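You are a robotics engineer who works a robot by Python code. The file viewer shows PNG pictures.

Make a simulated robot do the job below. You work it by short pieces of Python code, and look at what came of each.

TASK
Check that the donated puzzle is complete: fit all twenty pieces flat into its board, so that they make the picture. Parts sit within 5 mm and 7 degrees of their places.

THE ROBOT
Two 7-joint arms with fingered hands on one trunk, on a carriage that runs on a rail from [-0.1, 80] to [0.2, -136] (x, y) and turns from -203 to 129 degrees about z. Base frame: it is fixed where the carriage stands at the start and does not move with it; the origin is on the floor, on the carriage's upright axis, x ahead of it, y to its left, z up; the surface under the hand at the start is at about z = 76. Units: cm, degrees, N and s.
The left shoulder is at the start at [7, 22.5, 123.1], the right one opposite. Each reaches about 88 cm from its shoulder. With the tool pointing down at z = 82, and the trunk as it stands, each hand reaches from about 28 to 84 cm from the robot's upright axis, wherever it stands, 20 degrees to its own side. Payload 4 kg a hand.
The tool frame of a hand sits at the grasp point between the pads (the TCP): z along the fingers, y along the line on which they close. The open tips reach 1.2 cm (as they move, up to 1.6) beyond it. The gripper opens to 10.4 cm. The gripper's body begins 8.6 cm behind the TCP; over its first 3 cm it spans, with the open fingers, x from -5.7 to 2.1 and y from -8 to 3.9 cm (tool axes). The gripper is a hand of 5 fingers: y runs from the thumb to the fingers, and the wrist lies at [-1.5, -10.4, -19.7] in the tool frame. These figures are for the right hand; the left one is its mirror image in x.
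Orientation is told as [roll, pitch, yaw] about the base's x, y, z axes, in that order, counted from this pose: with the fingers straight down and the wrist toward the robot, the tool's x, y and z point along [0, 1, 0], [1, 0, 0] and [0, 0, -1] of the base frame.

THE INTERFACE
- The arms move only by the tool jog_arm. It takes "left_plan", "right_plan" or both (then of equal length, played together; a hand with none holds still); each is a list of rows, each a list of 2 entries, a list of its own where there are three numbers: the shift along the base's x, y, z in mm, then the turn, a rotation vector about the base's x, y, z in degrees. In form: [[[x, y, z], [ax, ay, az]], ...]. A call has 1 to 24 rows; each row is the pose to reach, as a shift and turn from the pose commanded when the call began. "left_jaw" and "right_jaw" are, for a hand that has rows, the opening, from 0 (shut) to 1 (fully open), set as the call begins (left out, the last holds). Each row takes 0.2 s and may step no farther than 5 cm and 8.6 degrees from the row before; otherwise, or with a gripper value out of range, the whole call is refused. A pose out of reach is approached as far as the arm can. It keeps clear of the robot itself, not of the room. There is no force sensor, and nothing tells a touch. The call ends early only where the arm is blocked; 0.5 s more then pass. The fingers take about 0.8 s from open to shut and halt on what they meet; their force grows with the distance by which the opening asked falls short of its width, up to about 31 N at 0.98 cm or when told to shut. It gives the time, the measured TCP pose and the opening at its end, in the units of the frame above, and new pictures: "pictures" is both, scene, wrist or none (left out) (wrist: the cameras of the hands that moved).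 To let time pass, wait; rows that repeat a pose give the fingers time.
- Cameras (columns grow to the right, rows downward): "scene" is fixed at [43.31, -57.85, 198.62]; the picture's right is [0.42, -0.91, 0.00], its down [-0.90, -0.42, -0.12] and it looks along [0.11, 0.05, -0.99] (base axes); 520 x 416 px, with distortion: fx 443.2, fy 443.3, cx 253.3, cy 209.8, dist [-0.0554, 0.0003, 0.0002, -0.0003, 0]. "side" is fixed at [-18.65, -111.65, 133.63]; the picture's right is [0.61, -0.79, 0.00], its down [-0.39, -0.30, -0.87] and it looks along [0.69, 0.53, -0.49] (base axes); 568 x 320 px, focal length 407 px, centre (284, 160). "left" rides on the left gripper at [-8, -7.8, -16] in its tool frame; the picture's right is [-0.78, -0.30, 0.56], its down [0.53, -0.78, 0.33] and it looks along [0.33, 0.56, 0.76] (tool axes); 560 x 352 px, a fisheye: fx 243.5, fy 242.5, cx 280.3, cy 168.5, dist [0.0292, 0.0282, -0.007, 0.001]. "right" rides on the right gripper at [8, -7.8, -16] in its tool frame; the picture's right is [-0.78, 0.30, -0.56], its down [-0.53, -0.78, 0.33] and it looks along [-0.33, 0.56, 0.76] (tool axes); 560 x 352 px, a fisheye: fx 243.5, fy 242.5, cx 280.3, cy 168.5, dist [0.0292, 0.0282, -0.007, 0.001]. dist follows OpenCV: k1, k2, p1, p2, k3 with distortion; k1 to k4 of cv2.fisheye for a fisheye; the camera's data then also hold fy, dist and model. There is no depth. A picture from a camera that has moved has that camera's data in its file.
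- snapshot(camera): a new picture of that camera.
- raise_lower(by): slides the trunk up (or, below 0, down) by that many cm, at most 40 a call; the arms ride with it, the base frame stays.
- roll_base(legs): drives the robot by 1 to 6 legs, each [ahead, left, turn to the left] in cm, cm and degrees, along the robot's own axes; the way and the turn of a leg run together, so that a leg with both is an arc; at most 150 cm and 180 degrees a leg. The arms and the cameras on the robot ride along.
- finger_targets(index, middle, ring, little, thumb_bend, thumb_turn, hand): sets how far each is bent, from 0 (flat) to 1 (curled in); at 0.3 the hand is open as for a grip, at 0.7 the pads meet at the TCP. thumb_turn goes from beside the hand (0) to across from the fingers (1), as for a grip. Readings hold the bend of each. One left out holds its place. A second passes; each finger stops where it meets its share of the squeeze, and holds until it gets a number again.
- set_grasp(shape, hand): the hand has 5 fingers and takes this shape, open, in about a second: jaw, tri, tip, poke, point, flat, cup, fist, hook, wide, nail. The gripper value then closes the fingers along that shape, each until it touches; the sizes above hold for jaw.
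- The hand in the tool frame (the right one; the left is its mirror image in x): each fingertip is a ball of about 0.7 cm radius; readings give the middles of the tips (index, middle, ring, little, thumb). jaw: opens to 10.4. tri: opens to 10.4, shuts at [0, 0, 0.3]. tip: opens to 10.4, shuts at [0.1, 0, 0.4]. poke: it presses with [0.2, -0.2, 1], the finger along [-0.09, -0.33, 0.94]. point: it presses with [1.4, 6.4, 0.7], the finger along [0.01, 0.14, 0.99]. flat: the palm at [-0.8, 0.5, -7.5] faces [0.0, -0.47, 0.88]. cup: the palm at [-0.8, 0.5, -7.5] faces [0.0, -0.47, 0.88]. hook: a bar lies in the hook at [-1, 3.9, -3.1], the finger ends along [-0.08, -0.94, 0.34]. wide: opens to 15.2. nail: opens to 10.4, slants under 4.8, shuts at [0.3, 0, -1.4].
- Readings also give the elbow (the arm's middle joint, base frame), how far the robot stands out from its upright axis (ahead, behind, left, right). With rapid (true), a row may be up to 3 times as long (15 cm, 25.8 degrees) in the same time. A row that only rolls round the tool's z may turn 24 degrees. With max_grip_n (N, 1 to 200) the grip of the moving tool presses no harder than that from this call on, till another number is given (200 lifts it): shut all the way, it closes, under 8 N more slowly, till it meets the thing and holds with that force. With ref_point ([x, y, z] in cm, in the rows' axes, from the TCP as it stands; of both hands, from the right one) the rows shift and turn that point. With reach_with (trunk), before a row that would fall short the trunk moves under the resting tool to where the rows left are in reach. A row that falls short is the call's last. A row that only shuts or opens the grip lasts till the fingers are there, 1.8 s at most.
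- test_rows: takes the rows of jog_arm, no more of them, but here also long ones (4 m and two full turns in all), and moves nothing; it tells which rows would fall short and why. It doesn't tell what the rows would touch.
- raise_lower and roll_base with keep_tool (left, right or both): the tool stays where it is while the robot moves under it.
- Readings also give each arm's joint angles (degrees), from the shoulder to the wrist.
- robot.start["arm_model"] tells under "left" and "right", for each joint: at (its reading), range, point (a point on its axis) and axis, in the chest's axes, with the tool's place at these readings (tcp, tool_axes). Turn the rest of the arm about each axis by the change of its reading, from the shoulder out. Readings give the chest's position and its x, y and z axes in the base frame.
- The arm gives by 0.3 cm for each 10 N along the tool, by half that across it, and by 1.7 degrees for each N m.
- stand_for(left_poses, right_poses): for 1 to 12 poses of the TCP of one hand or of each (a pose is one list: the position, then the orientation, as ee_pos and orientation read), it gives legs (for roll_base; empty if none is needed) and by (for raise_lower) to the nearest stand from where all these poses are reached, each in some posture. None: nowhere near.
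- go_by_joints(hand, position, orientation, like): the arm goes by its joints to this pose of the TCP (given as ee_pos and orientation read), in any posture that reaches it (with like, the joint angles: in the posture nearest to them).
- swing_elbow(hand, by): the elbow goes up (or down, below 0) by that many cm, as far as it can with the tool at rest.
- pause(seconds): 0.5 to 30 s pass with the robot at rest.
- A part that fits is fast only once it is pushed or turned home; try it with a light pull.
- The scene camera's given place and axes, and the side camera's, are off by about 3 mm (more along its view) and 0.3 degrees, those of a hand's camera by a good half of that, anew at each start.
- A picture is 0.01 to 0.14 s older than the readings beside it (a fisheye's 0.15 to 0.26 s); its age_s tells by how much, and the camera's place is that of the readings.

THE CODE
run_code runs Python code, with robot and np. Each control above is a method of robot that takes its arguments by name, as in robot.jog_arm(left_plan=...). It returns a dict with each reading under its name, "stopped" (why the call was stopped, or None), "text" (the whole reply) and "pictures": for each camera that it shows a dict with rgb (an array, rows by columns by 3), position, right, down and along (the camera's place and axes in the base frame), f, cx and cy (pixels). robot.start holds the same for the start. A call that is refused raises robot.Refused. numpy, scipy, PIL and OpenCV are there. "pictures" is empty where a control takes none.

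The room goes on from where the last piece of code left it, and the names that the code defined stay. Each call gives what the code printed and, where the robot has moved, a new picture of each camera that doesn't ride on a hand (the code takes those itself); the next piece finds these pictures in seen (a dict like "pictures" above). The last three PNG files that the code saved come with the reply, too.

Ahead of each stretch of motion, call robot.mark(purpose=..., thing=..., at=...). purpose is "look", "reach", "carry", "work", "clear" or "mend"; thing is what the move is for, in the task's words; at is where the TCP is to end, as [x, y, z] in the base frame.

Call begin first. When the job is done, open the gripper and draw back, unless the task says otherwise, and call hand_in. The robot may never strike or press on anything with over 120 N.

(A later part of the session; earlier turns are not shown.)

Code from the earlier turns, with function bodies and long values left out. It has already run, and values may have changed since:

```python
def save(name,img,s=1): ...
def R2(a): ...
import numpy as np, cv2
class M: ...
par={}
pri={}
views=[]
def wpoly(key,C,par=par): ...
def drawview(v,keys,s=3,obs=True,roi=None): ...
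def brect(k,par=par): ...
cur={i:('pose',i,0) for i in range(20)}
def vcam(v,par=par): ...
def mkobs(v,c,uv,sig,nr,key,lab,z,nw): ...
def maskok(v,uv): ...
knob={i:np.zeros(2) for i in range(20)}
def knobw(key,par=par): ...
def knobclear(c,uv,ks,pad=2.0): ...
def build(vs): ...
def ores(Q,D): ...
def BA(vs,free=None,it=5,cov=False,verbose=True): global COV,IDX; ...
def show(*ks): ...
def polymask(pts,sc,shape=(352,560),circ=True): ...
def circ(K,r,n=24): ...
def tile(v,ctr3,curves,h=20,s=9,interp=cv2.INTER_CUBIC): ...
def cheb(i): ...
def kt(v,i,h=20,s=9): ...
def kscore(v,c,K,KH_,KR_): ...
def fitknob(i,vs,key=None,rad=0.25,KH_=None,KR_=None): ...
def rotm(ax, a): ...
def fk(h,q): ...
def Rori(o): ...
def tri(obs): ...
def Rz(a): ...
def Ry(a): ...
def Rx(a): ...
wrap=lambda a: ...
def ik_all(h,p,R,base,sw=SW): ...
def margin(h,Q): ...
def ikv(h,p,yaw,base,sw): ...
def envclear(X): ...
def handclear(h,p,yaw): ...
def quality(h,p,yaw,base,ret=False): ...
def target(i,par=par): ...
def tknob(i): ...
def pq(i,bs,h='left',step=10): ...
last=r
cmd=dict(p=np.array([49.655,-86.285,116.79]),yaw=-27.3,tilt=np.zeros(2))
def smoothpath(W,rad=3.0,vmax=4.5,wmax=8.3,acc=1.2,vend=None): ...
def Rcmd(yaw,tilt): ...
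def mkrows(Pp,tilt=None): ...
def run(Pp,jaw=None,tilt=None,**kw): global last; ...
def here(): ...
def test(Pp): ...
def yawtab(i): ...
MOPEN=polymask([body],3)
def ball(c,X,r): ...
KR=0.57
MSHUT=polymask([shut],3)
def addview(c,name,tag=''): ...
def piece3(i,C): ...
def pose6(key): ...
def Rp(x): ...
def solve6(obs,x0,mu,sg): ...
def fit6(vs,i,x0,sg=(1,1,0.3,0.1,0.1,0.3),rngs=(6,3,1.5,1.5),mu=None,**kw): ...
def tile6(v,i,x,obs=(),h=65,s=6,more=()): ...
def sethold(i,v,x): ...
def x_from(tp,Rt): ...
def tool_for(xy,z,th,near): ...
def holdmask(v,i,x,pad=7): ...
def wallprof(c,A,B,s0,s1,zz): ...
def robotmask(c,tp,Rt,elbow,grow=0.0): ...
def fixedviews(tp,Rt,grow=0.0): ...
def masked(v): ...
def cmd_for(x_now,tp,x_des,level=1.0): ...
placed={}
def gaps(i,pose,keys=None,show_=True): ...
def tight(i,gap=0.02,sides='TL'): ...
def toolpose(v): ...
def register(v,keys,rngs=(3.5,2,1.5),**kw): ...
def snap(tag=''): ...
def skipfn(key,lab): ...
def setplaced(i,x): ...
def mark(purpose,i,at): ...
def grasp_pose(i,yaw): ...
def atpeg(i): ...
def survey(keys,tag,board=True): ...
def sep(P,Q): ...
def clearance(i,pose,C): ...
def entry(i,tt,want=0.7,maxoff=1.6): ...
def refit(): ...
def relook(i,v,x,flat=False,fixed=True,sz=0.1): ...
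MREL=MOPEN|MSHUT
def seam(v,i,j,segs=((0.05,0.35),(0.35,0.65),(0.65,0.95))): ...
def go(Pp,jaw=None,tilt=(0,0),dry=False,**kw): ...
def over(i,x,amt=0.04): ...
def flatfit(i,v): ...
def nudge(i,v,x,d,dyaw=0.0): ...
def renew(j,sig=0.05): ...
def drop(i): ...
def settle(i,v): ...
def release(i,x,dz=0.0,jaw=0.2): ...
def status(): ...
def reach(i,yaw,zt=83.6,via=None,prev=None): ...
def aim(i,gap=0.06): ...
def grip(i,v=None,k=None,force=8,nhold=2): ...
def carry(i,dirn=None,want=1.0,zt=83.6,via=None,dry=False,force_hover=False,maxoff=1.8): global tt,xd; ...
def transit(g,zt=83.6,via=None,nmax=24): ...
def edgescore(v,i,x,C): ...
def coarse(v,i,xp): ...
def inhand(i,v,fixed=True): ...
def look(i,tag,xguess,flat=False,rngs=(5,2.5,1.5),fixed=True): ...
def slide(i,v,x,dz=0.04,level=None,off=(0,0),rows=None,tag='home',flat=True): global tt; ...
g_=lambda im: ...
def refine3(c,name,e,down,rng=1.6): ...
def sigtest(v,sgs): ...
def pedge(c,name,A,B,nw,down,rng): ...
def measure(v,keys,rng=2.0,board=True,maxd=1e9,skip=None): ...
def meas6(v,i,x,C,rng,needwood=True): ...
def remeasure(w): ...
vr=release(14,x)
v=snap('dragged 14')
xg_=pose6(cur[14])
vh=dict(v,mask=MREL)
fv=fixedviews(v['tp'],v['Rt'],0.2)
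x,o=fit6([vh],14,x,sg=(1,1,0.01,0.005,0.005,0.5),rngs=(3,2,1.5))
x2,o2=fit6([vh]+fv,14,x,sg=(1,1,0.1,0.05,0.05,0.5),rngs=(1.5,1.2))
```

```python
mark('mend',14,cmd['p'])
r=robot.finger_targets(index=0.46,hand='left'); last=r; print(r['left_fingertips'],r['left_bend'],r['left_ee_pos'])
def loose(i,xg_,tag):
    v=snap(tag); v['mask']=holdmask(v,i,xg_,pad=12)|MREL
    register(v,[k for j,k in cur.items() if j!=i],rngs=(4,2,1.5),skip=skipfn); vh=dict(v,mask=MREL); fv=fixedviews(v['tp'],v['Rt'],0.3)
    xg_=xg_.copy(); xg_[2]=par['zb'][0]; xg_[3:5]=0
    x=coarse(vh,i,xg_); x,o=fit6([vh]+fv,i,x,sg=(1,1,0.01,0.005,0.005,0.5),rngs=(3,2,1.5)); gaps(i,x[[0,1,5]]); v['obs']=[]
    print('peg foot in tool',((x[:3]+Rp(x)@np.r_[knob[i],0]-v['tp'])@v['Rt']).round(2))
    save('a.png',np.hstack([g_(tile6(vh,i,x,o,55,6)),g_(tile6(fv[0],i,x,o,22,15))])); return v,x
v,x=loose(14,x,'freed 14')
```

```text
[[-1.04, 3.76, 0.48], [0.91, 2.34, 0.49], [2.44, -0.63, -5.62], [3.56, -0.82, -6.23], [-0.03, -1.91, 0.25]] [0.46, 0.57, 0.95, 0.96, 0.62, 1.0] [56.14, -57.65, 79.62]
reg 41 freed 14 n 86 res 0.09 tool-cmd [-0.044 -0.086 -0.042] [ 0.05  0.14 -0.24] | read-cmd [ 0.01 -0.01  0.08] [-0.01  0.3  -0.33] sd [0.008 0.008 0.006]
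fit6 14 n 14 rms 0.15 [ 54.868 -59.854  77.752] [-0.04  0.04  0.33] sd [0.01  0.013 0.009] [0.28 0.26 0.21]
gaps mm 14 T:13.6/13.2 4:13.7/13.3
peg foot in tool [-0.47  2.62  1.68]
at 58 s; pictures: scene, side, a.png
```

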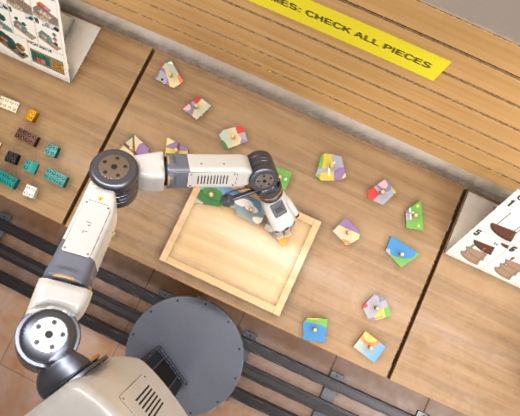

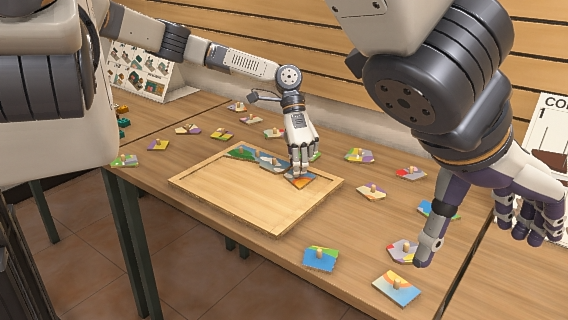

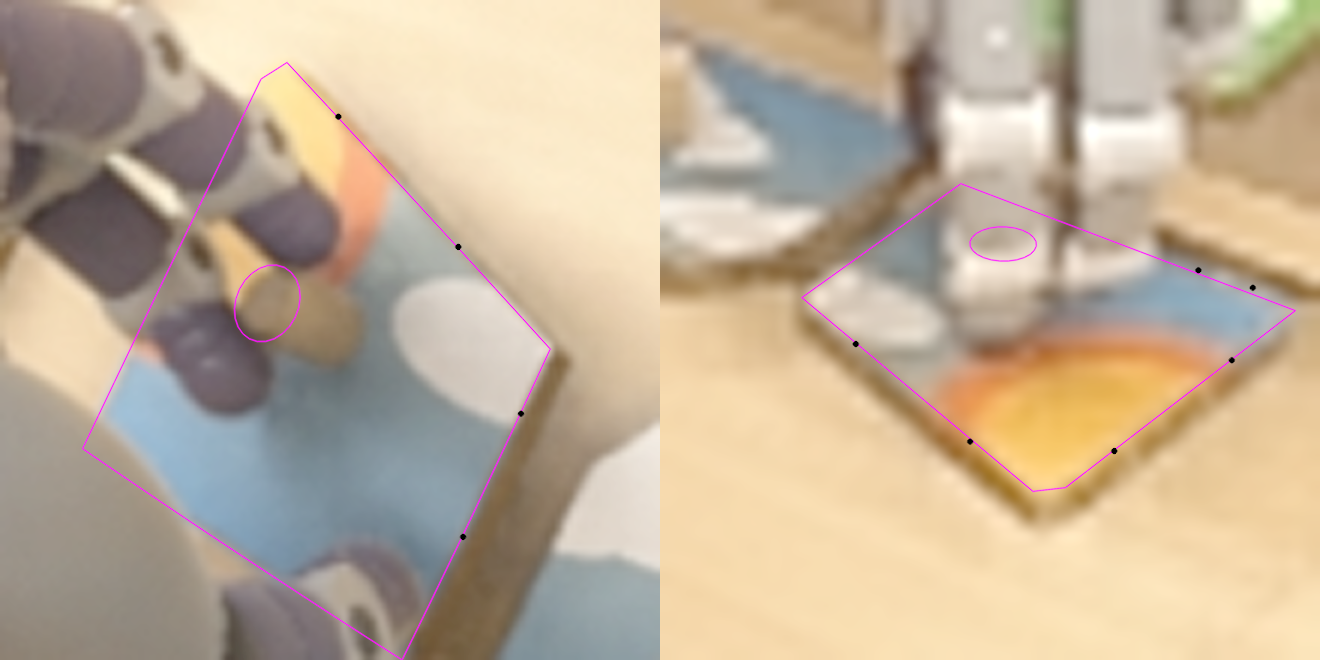

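```python
key=cur[14]; vr['obs']=[]; par[key]=x[[0,1,5]].copy(); pri[key]=(par[key].copy(),np.array([.05,.05,.01])); placed.pop(14)
GOFF=np.array([-0.04,0.05]); GZ=1.56; OPEN=0.21
k=(x[:3]+Rp(x)@np.r_[knob[14],0]-v['tp'])@v['Rt']; Rv=Rori([0,0,cmd['yaw']])
Kw=x[:3]+Rp(x)@np.r_[knob[14],0]; g=np.r_[Kw+[0,0,GZ]-Rv@np.r_[GOFF,0]-v['err'],cmd['yaw']]; print(here(),g)
mark('mend',14,g); a=here(); a[:3]+=Rv@[0,1.5,0]
run(np.array([(here()+a)/2,a]))
run(np.array([(a+g)/2,g]),jaw=OPEN,tilt=(0,0),max_grip_n=20)
va,kt_=atpeg(14)
```

```text
[  56.12880871  -57.64437032   79.54118884 -125.47744998] [  54.32811286  -59.46951107   79.35381536 -125.47744998]
t=59.2 rows=2 pos [55.23, -59.02, 79.55] err [-0.03 -0.15  0.01] ori [0.9, 1.1, -125.8] dyaw -0.32 w 4.19 q [58, 39, -78, 74, 104, -61, -77] elb [47.0, -25.0, 109.0] cz 123.17
t=60.0 rows=2 pos [54.33, -59.49, 79.36] err [ 0.   -0.02  0.01] ori [-0.1, 0.3, -125.8] dyaw -0.32 w 2.57 q [57, 38, -78, 74, 104, -61, -76] elb [47.0, -25.0, 108.0] cz 123.17
reg 42 around 14 n 94 res 0.11 tool-cmd [-0.039 -0.148 -0.071] [ 0.31 -0.17 -0.34] | read-cmd [ 0.   -0.02  0.01] [ 0.3  -0.09 -0.32] sd [0.007 0.008 0.005]
peg shift [-0.04  0.11] peg foot in tool [-0.173 -0.05   1.536] tips [[-0.94, 2.41, 0.25], [0.94, 1.63, 0.38], [-0.04, -1.72, 0.25]]
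at 60 s; pictures: scene, side, a.png
```

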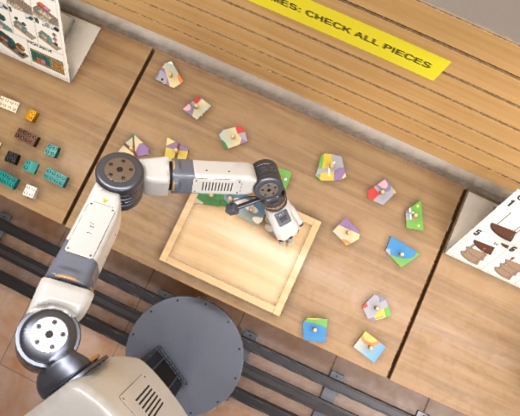

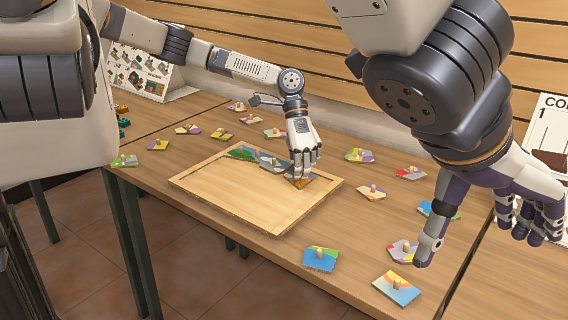

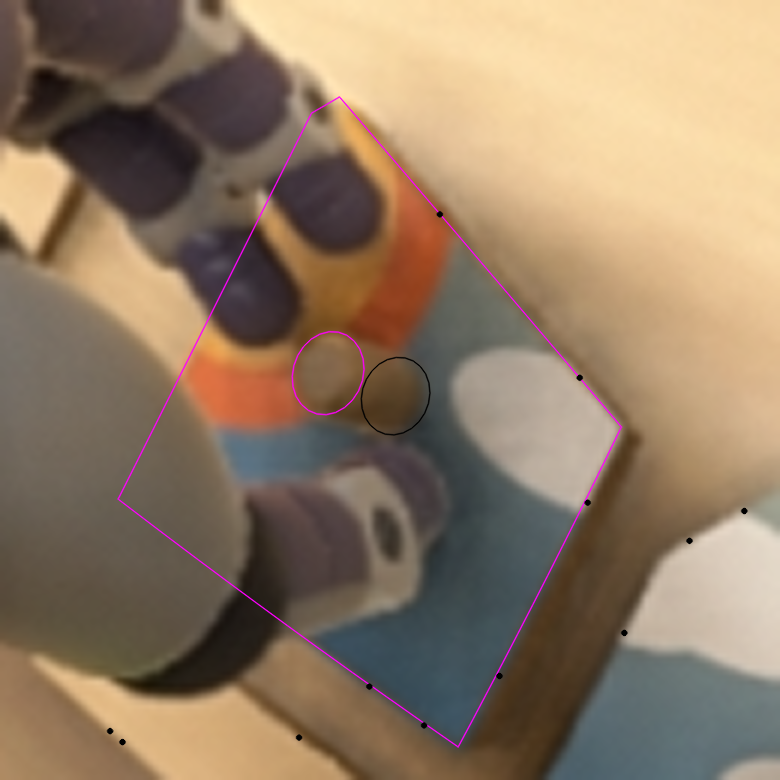

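```python
d=va['Rt']@(kt_-np.r_[GOFF,1.63]); print(d)
r=run(np.array([here()+[*d,0]])); print(np.array(r['left_fingertips'])[[0,1,4]].tolist())
va,kt_=atpeg(14)
```

```text
[-0.04990109  0.15856371  0.09462371]
t=60.7 rows=1 pos [54.21, -59.31, 79.41] err [-0.07  0.   -0.04] ori [0.0, 0.3, -125.8] dyaw -0.32 w 1.93 q [57, 38, -78, 75, 104, -61, -76] elb [47.0, -25.0, 108.0] cz 123.17
[[-0.77, 1.86, 0.35], [0.84, 1.8, 0.38], [-0.08, -1.82, 0.26]]
reg 43 around 14 n 90 res 0.11 tool-cmd [-0.027 -0.214 -0.038] [ 0.29 -0.18 -0.32] | read-cmd [-0.07  0.   -0.04] [ 0.24 -0.17 -0.32] sd [0.007 0.008 0.005]
peg shift [-0.39 -0.27] peg foot in tool [-0.254  0.45   1.66 ] tips [[-0.77, 1.86, 0.35], [0.84, 1.8, 0.38], [-0.08, -1.82, 0.26]]
at 61 s; pictures: scene, side, a.png
```

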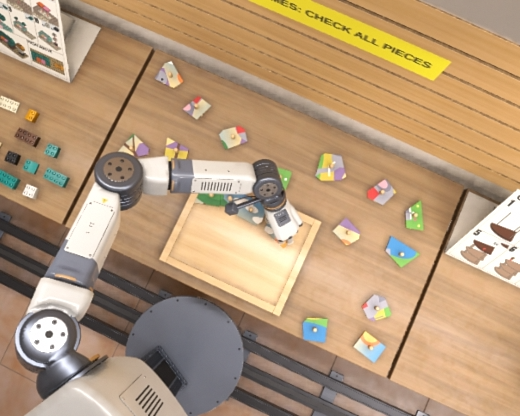

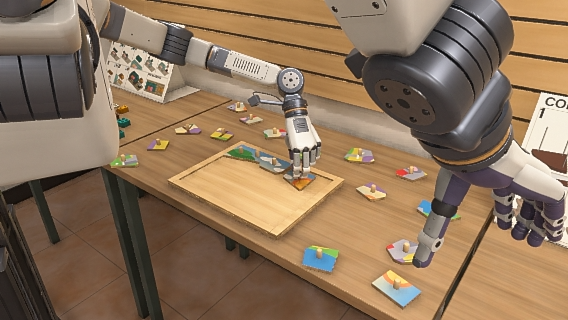

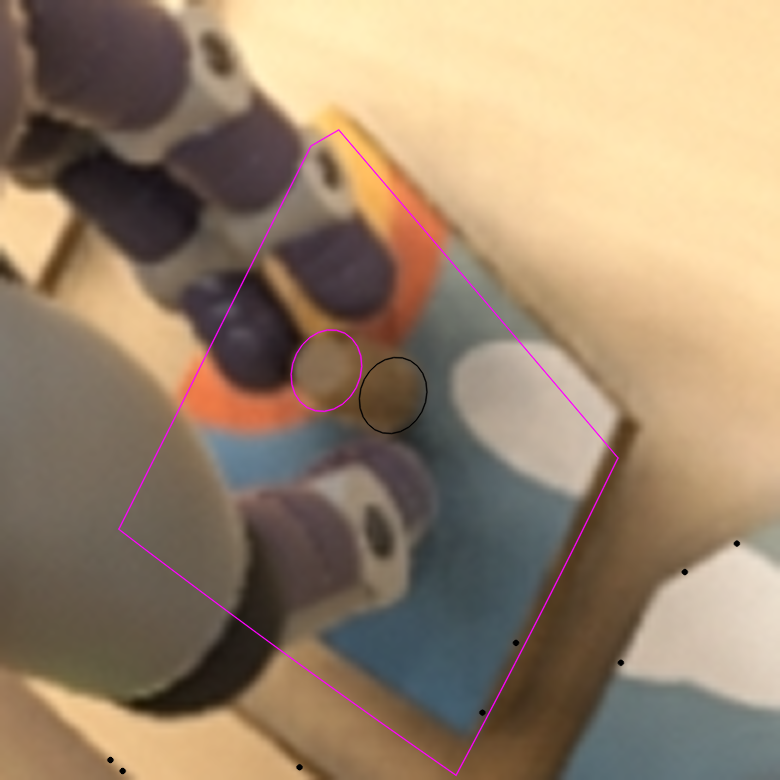

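```python
knob[14]=knob[14]-R2(-par[cur[14]][2])@np.array([-0.39,-0.27]); va['obs']=[]; views[42]['obs']=[]
xg_=pose6(cur[14]); xg_[:2]+=[-0.39,-0.27]; v,x=loose(14,xg_,'loose 14'); par[cur[14]]=x[[0,1,5]].copy(); pri[cur[14]]=(par[cur[14]].copy(),np.array([.05,.05,.01]))
d,_=fitknob(14,[dict(v,mask=None)],rad=0.08); print('peg',d.round(2),knob[14])
k=(knobw(cur[14])-v['tp'])@v['Rt']; GZ=1.62; print(k)
SHUT=0.02; FORCE=6
def grip(i,v=None,k=None,force=None):
    if k is not None:
        e=k-np.r_[GOFF,GZ]
        if abs(e[0])>0.13 or abs(e[1])>0.25 or not -0.08<e[2]<0.12:
            d=v['Rt']@e; print('correct',d.round(2)); run(np.array([here()+[*d,0]]))
    r=run(np.array([here()]),jaw=SHUT,max_grip_n=force or FORCE); print(np.array(r['left_fingertips'])[[0,1,4]].tolist(),r['left_bend'])
    v=snap('grip %d'%i); x0=pose6(cur[i]); v['mask']=holdmask(v,i,x0); register(v,[k for j,k in cur.items() if j!=i],rngs=(6,3,1.5),skip=skipfn)
    vh=dict(v,mask=MSHUT); x,o=fit6([vh],i,x0,sg=(1,1,0.02,0.008,0.008,0.3)); print('moved by',(x-x0)[:3].round(2),np.degrees(x-x0)[3:].round(1)); sethold(i,v,x); v['obs']=[]
    save('b.png',tile6(vh,i,x,o,65,6)); 
    assert r['left_gripper_width']<0.9 and len(o)>=4
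    return v,x
vg,xg=grip(14,v,k)
```

```text
reg 44 loose 14 n 88 res 0.10 tool-cmd [-0.027 -0.22  -0.038] [ 0.29 -0.18 -0.32] | read-cmd [-0.07  0.   -0.04] [ 0.24 -0.17 -0.32] sd [0.008 0.008 0.006]
fit6 14 n 14 rms 0.24 [ 54.456 -60.064  77.751] [-0.15  0.03  2.17] sd [0.007 0.01  0.009] [0.26 0.25 0.16]
gaps mm 14 T:18.9/16.2 4:16.4/14.4
peg foot in tool [-0.31  0.44  1.66]
peg [ 0.03 -0.04] [-0.68832013  0.39402981]
[-0.30610823  0.43538551  1.66075601]
correct [-0.44 -0.16 -0.04]
t=61.2 rows=1 pos [53.86, -59.62, 79.42] err [ 0.02 -0.15  0.01] ori [0.0, 0.3, -125.8] dyaw -0.32 w 1.99 q [57, 38, -78, 76, 104, -60, -75] elb [47.0, -25.0, 109.0] cz 123.17
t=62.5 rows=1 pos [53.87, -59.61, 79.41] err [ 0.03 -0.14  0.  ] ori [0.0, 0.3, -125.8] dyaw -0.32 w 0.49 q [57, 38, -78, 76, 104, -60, -75] elb [47.0, -25.0, 109.0] cz 123.17
[[-0.81, 0.9, 0.4], [0.89, 0.98, 0.41], [0.04, -1.0, 0.32]] [0.69, 0.68, 0.98, 1.0, 0.68, 1.0]
reg 45 grip 14 n 88 res 0.12 tool-cmd [ 0.004 -0.149 -0.106] [ 0.3  -0.15 -0.29] | read-cmd [ 0.03 -0.14  0.  ] [ 0.24 -0.17 -0.32] sd [0.007 0.009 0.005]
fit6 14 n 6 rms 0.04 [ 54.43  -60.029  77.751] [ 0.13 -0.06  1.25] sd [0.006 0.014 0.019] [0.41 0.37 0.18]
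moved by [-0.03  0.04  0.  ] [ 0.1 -0.1 -0.9]
peg foot in tool [-0.066  0.099  1.549]
at 63 s; pictures: scene, side, a.png, b.png
```

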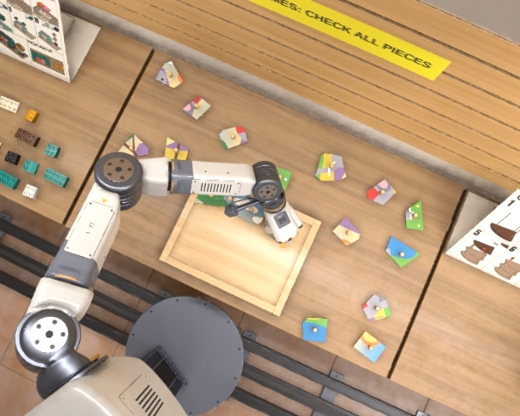

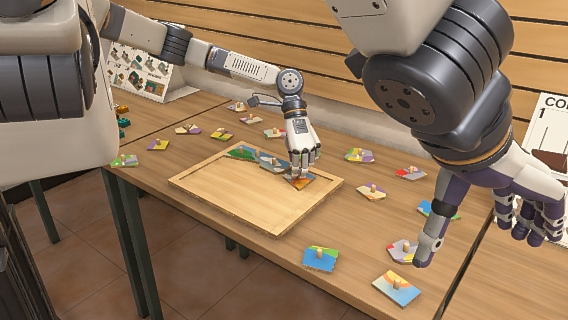

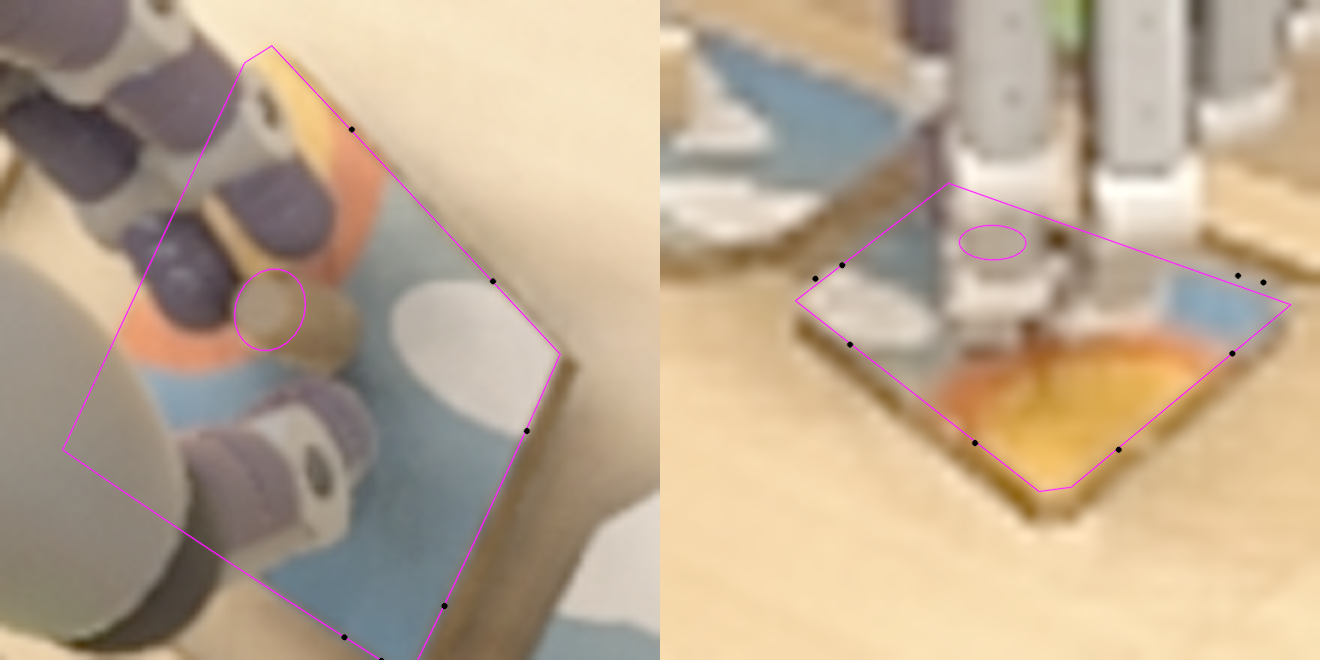

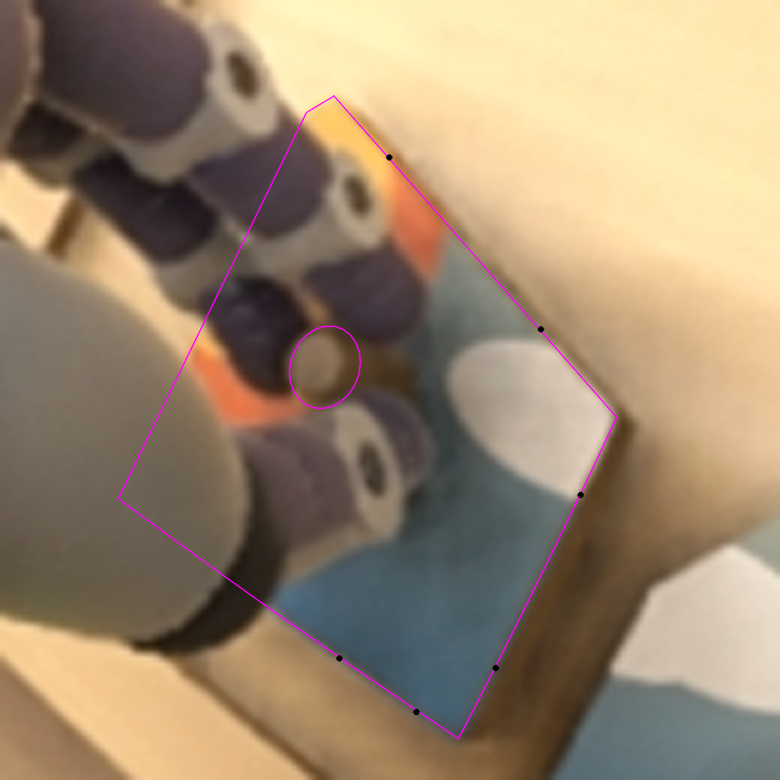

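```python
tt=aim(14); mark('carry',14,tool_for(tt[:2],par['zb'][0],tt[2],cmd['yaw']))
v,x=slide(14,vg,xg,dz=0.12,level=0,off=(-0.15,-0.08),tag='near',flat=False)
```

```text
aim 14 offset from nominal mm [0.3 1.9] 0.01 deg
aim 14 offset from nominal mm [0.3 1.9] 0.01 deg
step [ 1.57  1.29  0.12 -1.23] tilt [0. 0.]
peg foot in tool [-0.066  0.099  1.549]
t=63.6 rows=3 pos [55.5, -58.28, 79.43] err [ 0.1  -0.1  -0.09] ori [0.0, 0.3, -126.7] dyaw 0.00 w 0.44 q [58, 39, -79, 73, 107, -62, -79] elb [47.0, -25.0, 109.0] cz 123.12
[[-0.85, 0.79, 0.35], [0.87, 0.82, 0.37], [0.04, -1.0, 0.32]]
reg 46 near 14 n 82 res 0.10 tool-cmd [ 0.03  -0.124 -0.056] [ 0.27 -0.22  0.07] | read-cmd [ 0.1  -0.1  -0.09] [ 0.24 -0.18  0.  ] sd [0.008 0.008 0.006]
pred [ 56.018 -58.724  77.918] [ 0.1  -0.13  0.39]
fit6 14 n 6 rms 0.04 [ 56.041 -58.734  77.937] [ 1.2  -0.75 -0.09] sd [0.016 0.032 0.074] [1.25 0.76 0.32]
fit6 14 n 12 rms 0.05 [ 56.032 -58.705  77.948] [ 1.8  -0.64 -0.15] sd [0.009 0.029 0.027] [0.8  0.47 0.24]
gaps mm 14 T:1.6/1.8 4:2.3/2.3
peg foot in tool [-0.07  0.07  1.51] lowest edge above floor 0.05
at 64 s; pictures: scene, side, a.png
```

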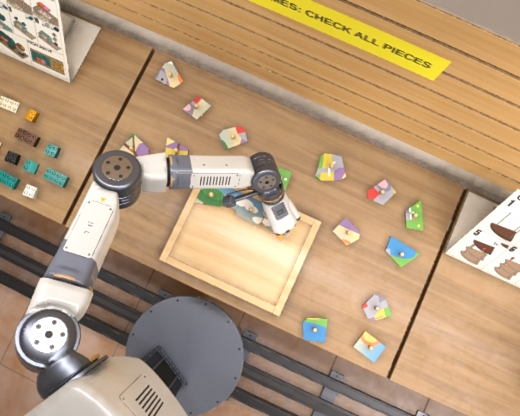

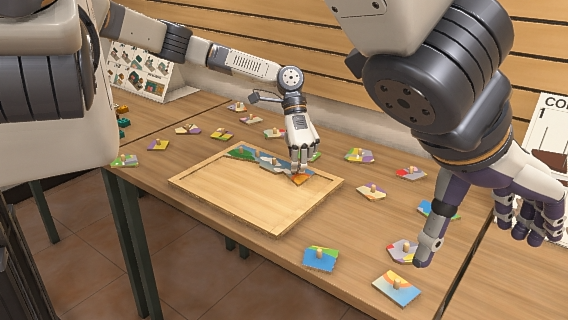

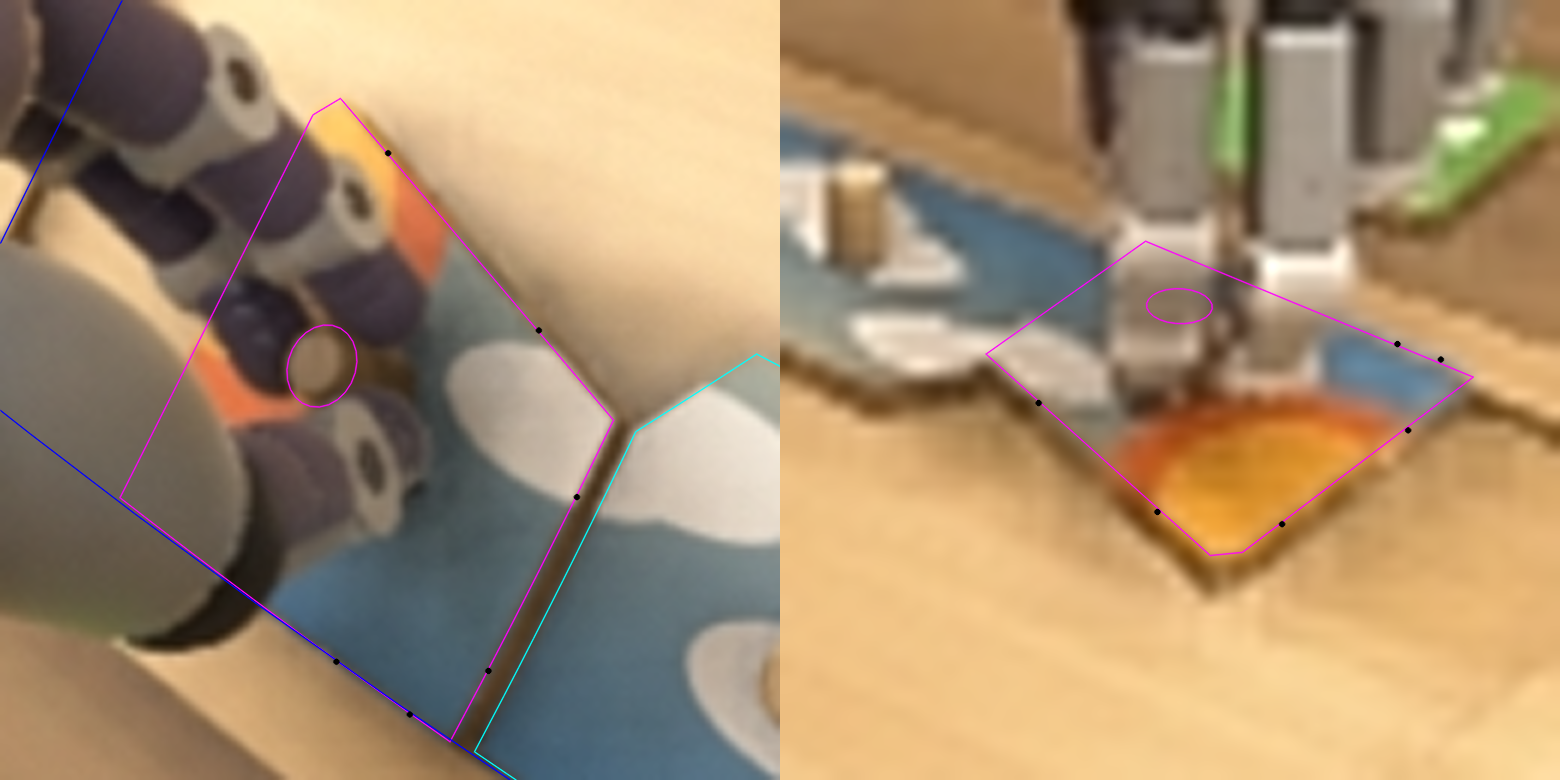

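```python
def ok(i,x,tol=0.11,dth=0.9):
    t=aim(i); d=x[:2]-t[:2]; print('from aim mm',(d*10).round(1),'%.2f deg'%np.degrees(x[5]-t[2]),'height %.2f'%(x[2]-par['zb'][0]))
    return d[0]>-tol and d[1]>-tol and max(d)<0.16 and abs(np.degrees(x[5]-t[2]))<dth and x[2]-par['zb'][0]<0.2
v,x=slide(14,v,x,dz=0.07,level=0,off=(0.03,0.0),rows=1)
if ok(14,x): vr=release(14,x); status()
```

```text
aim 14 offset from nominal mm [0.3 1.9] 0.01 deg
step [ 0.14  0.03 -0.13  0.17] tilt [-0. -0.]
peg foot in tool [-0.068  0.068  1.513]
t=64.1 rows=1 pos [55.54, -58.15, 79.49] err [ 0.  -0.   0.1] ori [0.0, 0.3, -126.7] dyaw -0.17 w 0.4 q [58, 39, -79, 73, 107, -62, -80] elb [47.0, -25.0, 108.0] cz 123.12
[[-0.85, 0.79, 0.35], [0.81, 0.92, 0.36], [0.04, -1.0, 0.32]]
reg 47 home 14 n 84 res 0.09 tool-cmd [-0.099 -0.145  0.077] [ 0.31 -0.2  -0.07] | read-cmd [ 0.  -0.   0.1] [ 0.24 -0.18 -0.17] sd [0.008 0.008 0.006]
pred [ 56.039 -58.694  77.95 ] [ 1.84 -0.62 -0.12]
fit6 14 n 6 rms 0.04 [ 56.01  -58.675  77.944] [ 1.87 -0.27  0.27] sd [0.009 0.019 0.035] [0.56 0.48 0.2 ]
gaps mm 14 T:2.1/1.8 4:2.1/1.8
aim 14 offset from nominal mm [0.3 1.9] 0.01 deg
from aim mm [-1.3 -0. ] 0.25 deg height 0.20
at 64 s; pictures: scene, side, a.png
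```

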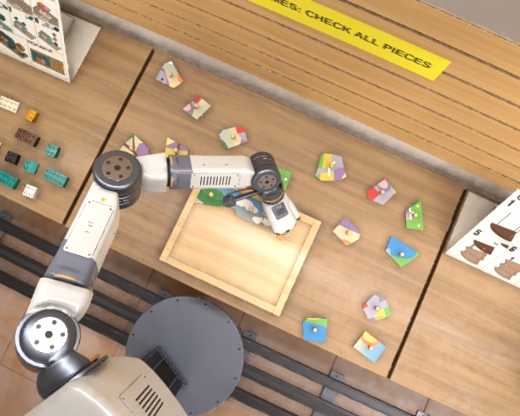

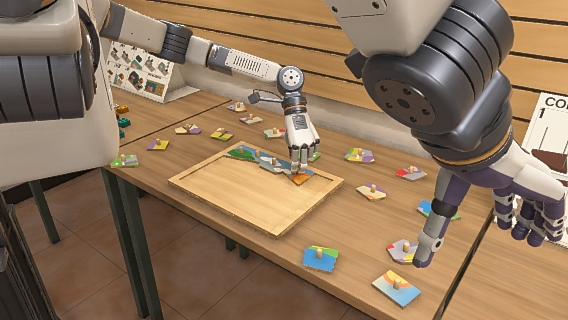

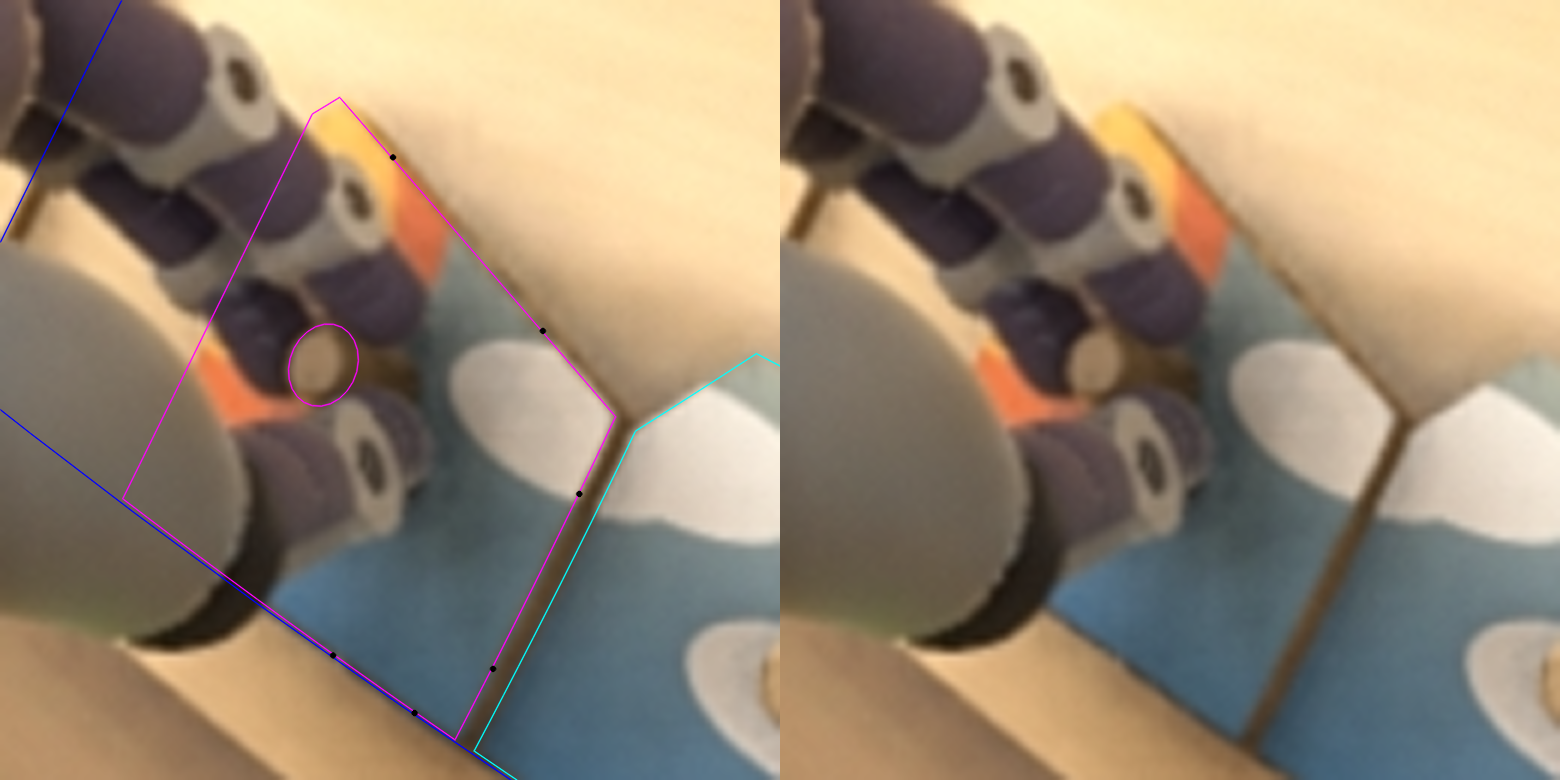

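```python
v,x=nudge(14,v,x,[0.2,0.0,-0.12])
if ok(14,x): vr=release(14,x); status()
```

```text
peg foot in tool [-0.101  0.075  1.515]
t=64.6 rows=1 pos [55.62, -58.25, 79.37] err [-0.12 -0.1   0.1 ] ori [-0.1, 0.2, -126.7] dyaw -0.17 w 0.42 q [58, 39, -78, 72, 107, -63, -80] elb [47.0, -25.0, 109.0] cz 123.13
reg 48 nudge 14 n 86 res 0.10 tool-cmd [-0.112 -0.127  0.034] [ 0.3  -0.16 -0.08] | read-cmd [-0.12 -0.1   0.1 ] [ 0.22 -0.04 -0.17] sd [0.007 0.007 0.006]
pred [ 56.196 -58.657  77.78 ] [ 1.86 -0.24  0.25]
fit6 14 n 6 rms 0.08 [ 56.185 -58.696  77.782] [1.96 0.06 0.45] sd [0.01  0.022 0.036] [0.6  0.55 0.21]
gaps mm 14 T:0.5/-0.1 4:2.4/1.9
aim 14 offset from nominal mm [0.3 1.9] 0.01 deg
from aim mm [ 0.5 -0.2] 0.44 deg height 0.03
t=65.9 rows=1 pos [55.74, -58.36, 79.32] err [ 0.   -0.21  0.05] ori [0.0, 0.3, -126.7] dyaw -0.17 w 2.09 q [58, 39, -78, 72, 107, -63, -80] elb [47.0, -25.0, 108.0] cz 123.12
reg 49 released 14 n 86 res 0.09 tool-cmd [ 0.015 -0.164 -0.037] [ 0.3  -0.21 -0.07] | read-cmd [ 0.   -0.21  0.05] [ 0.24 -0.18 -0.17] sd [0.007 0.007 0.006]
neighbours moved mm {4: [0.0, -0.1, -0.0]}
shift on release mm [ 0.  -0.1] -0.33 deg
gaps mm 14 T:0.3/0.1 4:2.4/2.1
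off nominal mm/deg 15:(0.2,0.7,-0.1) 1:(0.8,1.5,-0.0) 4:(-0.2,2.9,-0.2) 14:(0.8,1.6,0.1)
at 66 s; pictures: scene, side, a.png, b.png
```

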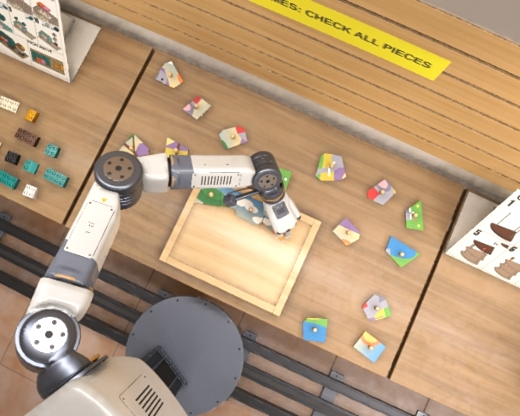

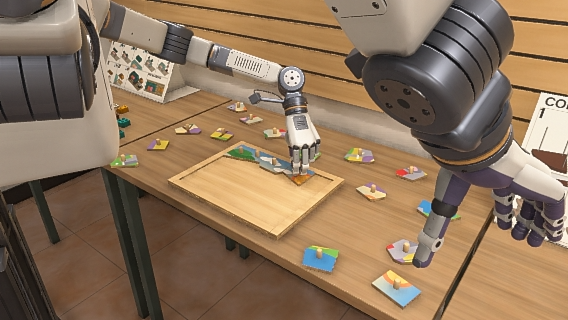

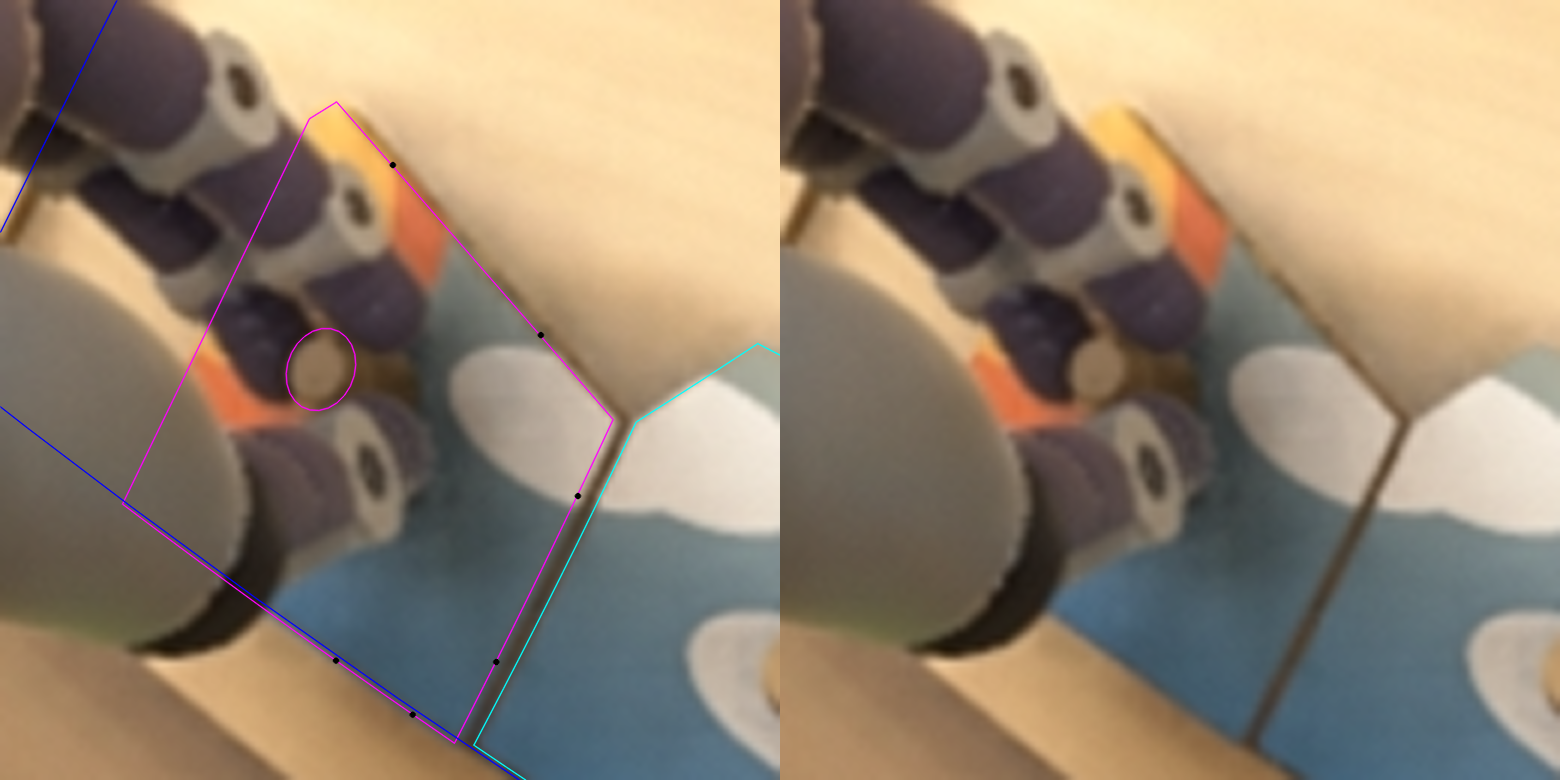

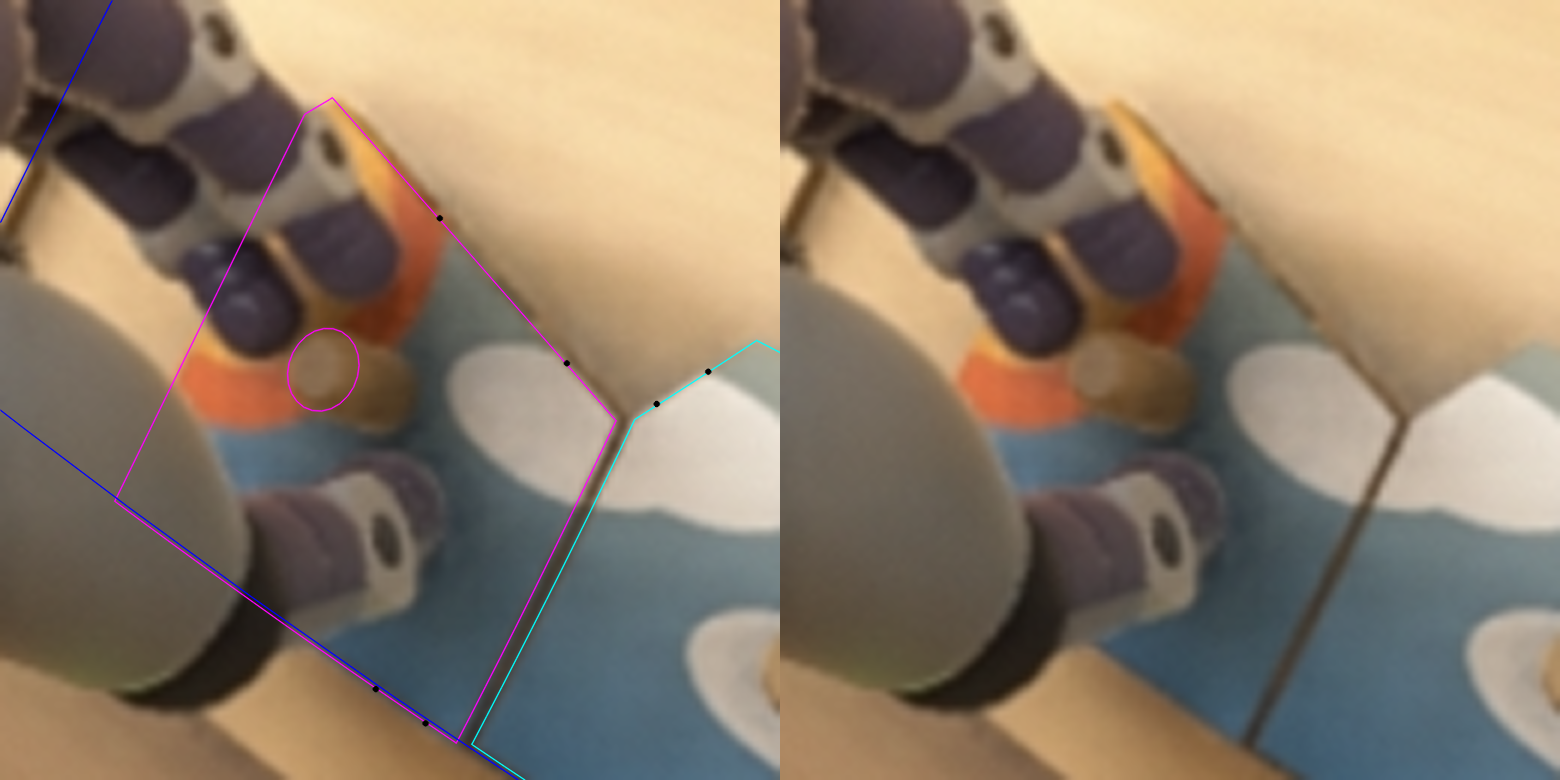

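```python
bias=np.array([0.0,-0.17,0.04]); GZ=1.63
def atpeg(i):
    v=snap('around %d'%i); v['mask']=MOPEN; register(v,list(cur.values()),rngs=(6,3,1.5),skip=skipfn)
    d,_=fitknob(i,[dict(v,mask=None)],rad=0.12); knob[i]=knob[i]+R2(-par[cur[i]][2])@d
    K=knobw(cur[i]); kt_=(K-v['tp'])@v['Rt']; print('peg shift',d.round(2),'peg foot in tool',kt_.round(3),'tips',v['tips'][[0,1,4]].tolist())
    save('a.png',g_(tile6(v,i,pose6(cur[i]),[dict(o,v=v['id']) for o in v['obs']],55,6,more=[(circ(K,KR),(0,0,0))]))); return v,kt_
va,kt_=reach(9,-60,prev=14)
```

```text
rows 15 clear 19.4 max turn 6.6 every row is in reach
t=69.8 rows=15 pos [57.34, -12.87, 78.25] err [-0.05  0.06 -0.06] ori [-0.1, 0.1, -60.0] dyaw 0.00 w 2.15 q [75, 92, -126, 81, 165, -31, -103] elb [32.0, -1.0, 122.0] cz 122.93
reg 50 around 9 n 52 res 0.21 tool-cmd [ 0.067 -0.014 -0.145] [-0.    0.21 -0.05] | read-cmd [-0.05  0.06 -0.06] [0.04 0.14 0.  ] sd [0.014 0.013 0.008]
peg shift [0.16 0.25] peg foot in tool [0.09  0.013 1.445] tips [[-0.94, 1.75, 0.38], [0.74, 1.77, 0.47], [0.05, -1.92, 0.32]]
board moved? [0.002 0.012] 0.013 deg sd [0.0096 0.0099 0.0007]
N 2256 robust chi 0.52 le46:82/0.08px le49:90/0.06px le50:52/0.17px si51:12/0.07px sc52:12/0.22px
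zt 76.727 zr 77.514 zb 77.757 g 0.049 HW [23.895 31.892] bin [24.086 32.14 ] cam [ 0.0196 -0.0735 -0.4442 -0.0012 -0.0021 -0.0008]
gaps mm 14 T:0.2/-0.1 4:1.9/1.5
off nominal mm/deg 15:(0.2,0.7,-0.2) 1:(0.8,1.6,-0.2) 4:(-0.3,2.9,-0.2) 14:(0.9,2.1,0.2) 
reg 50 around 9 n 52 res 0.17 tool-cmd [ 0.071 -0.022 -0.154] [-0.01  0.2  -0.06] | read-cmd [-0.05  0.06 -0.06] [0.04 0.14 0.  ] sd [0.014 0.013 0.008]
peg foot in tool [0.07 0.01 1.43]
at 70 s; pictures: scene, side, a.png
```

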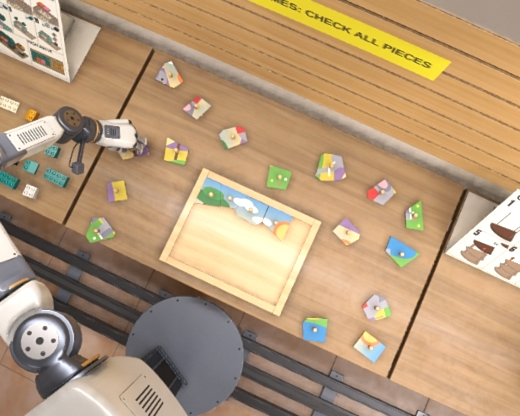

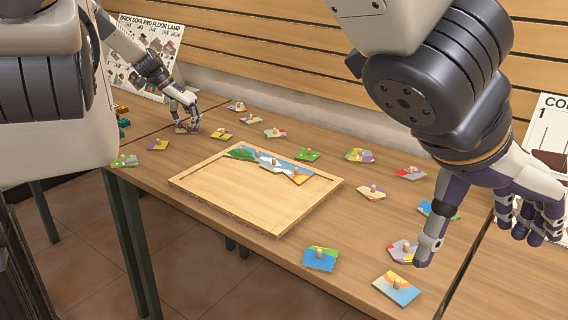

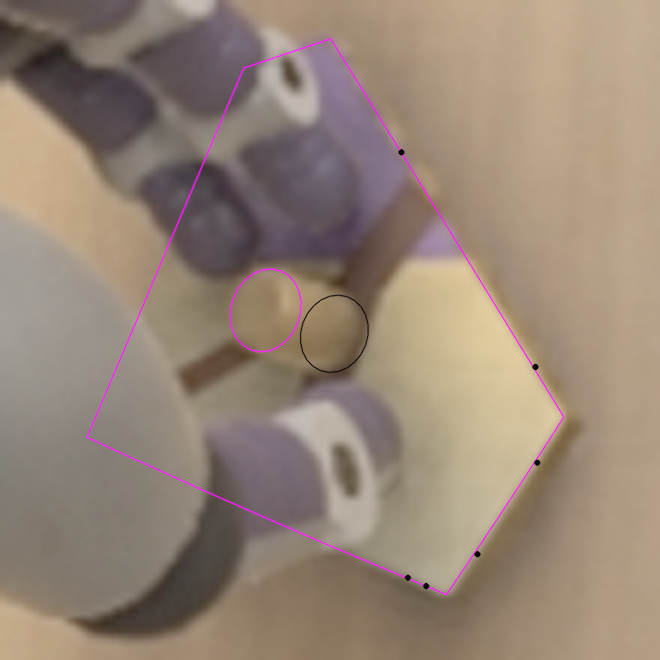

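```python
print([(o['key'] if isinstance(o['key'],str) else o['key'][1],o['lab'],round(float(o['res']),2)) for o in va['obs'] if abs(o['res'])>0.22])
save('l.png',drawview(va,cur.values(),2.0 and 2))
vg,xg=grip(9,va,kt_); carry(9,dry=True)
```

```text
[(3, 2, -0.24), (3, 16, 0.31), (3, 16, 0.37), (8, 'L', 0.38), (13, 'R', 0.31), (15, 'L', -0.27), (15, 9, -0.3)]
correct [0.08 0.09 0.2 ]
t=70.2 rows=1 pos [57.65, -12.68, 78.31] err [ 0.18  0.16 -0.2 ] ori [-0.1, 0.1, -60.0] dyaw 0.00 w 2.15 q [75, 92, -125, 80, 164, -32, -102] elb [32.0, -2.0, 122.0] cz 122.93
t=71.7 rows=1 pos [57.66, -12.69, 78.31] err [ 0.19  0.15 -0.2 ] ori [-0.1, 0.1, -60.0] dyaw 0.00 w 0.53 q [75, 92, -125, 80, 164, -32, -102] elb [32.0, -2.0, 122.0] cz 122.93
[[-0.9, 0.66, 0.38], [0.9, 0.76, 0.4], [0.03, -1.17, 0.27]] [0.7, 0.7, 0.98, 0.99, 0.67, 1.0]
reg 53 grip 9 n 46 res 0.18 tool-cmd [ 0.111  0.011 -0.193] [ 0.    0.24 -0.03] | read-cmd [ 0.19  0.15 -0.2 ] [0.04 0.14 0.  ] sd [0.016 0.014 0.009]
fit6 9 n 8 rms 0.03 [ 57.884 -12.97   76.732] [-0.04 -0.07 59.93] sd [0.013 0.007 0.018] [0.27 0.42 0.16]
moved by [-0.1   0.06  0.  ] [-0.  -0.1 -0.6]
peg foot in tool [-0.148 -0.042  1.588]
aim 9 offset from nominal mm [0.6 0.5] -0.03 deg
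gaps mm 9 L:0.7/0.7 15:0.8/0.6
entry offset [-0.73 -0.95] clearance 1.02
low [  48.69  -40.31   79.55 -119.99]
rows 14 clear 20.2 max turn 8.3 every row is in reach
at 72 s; pictures: scene, side, l.png, b.png
```

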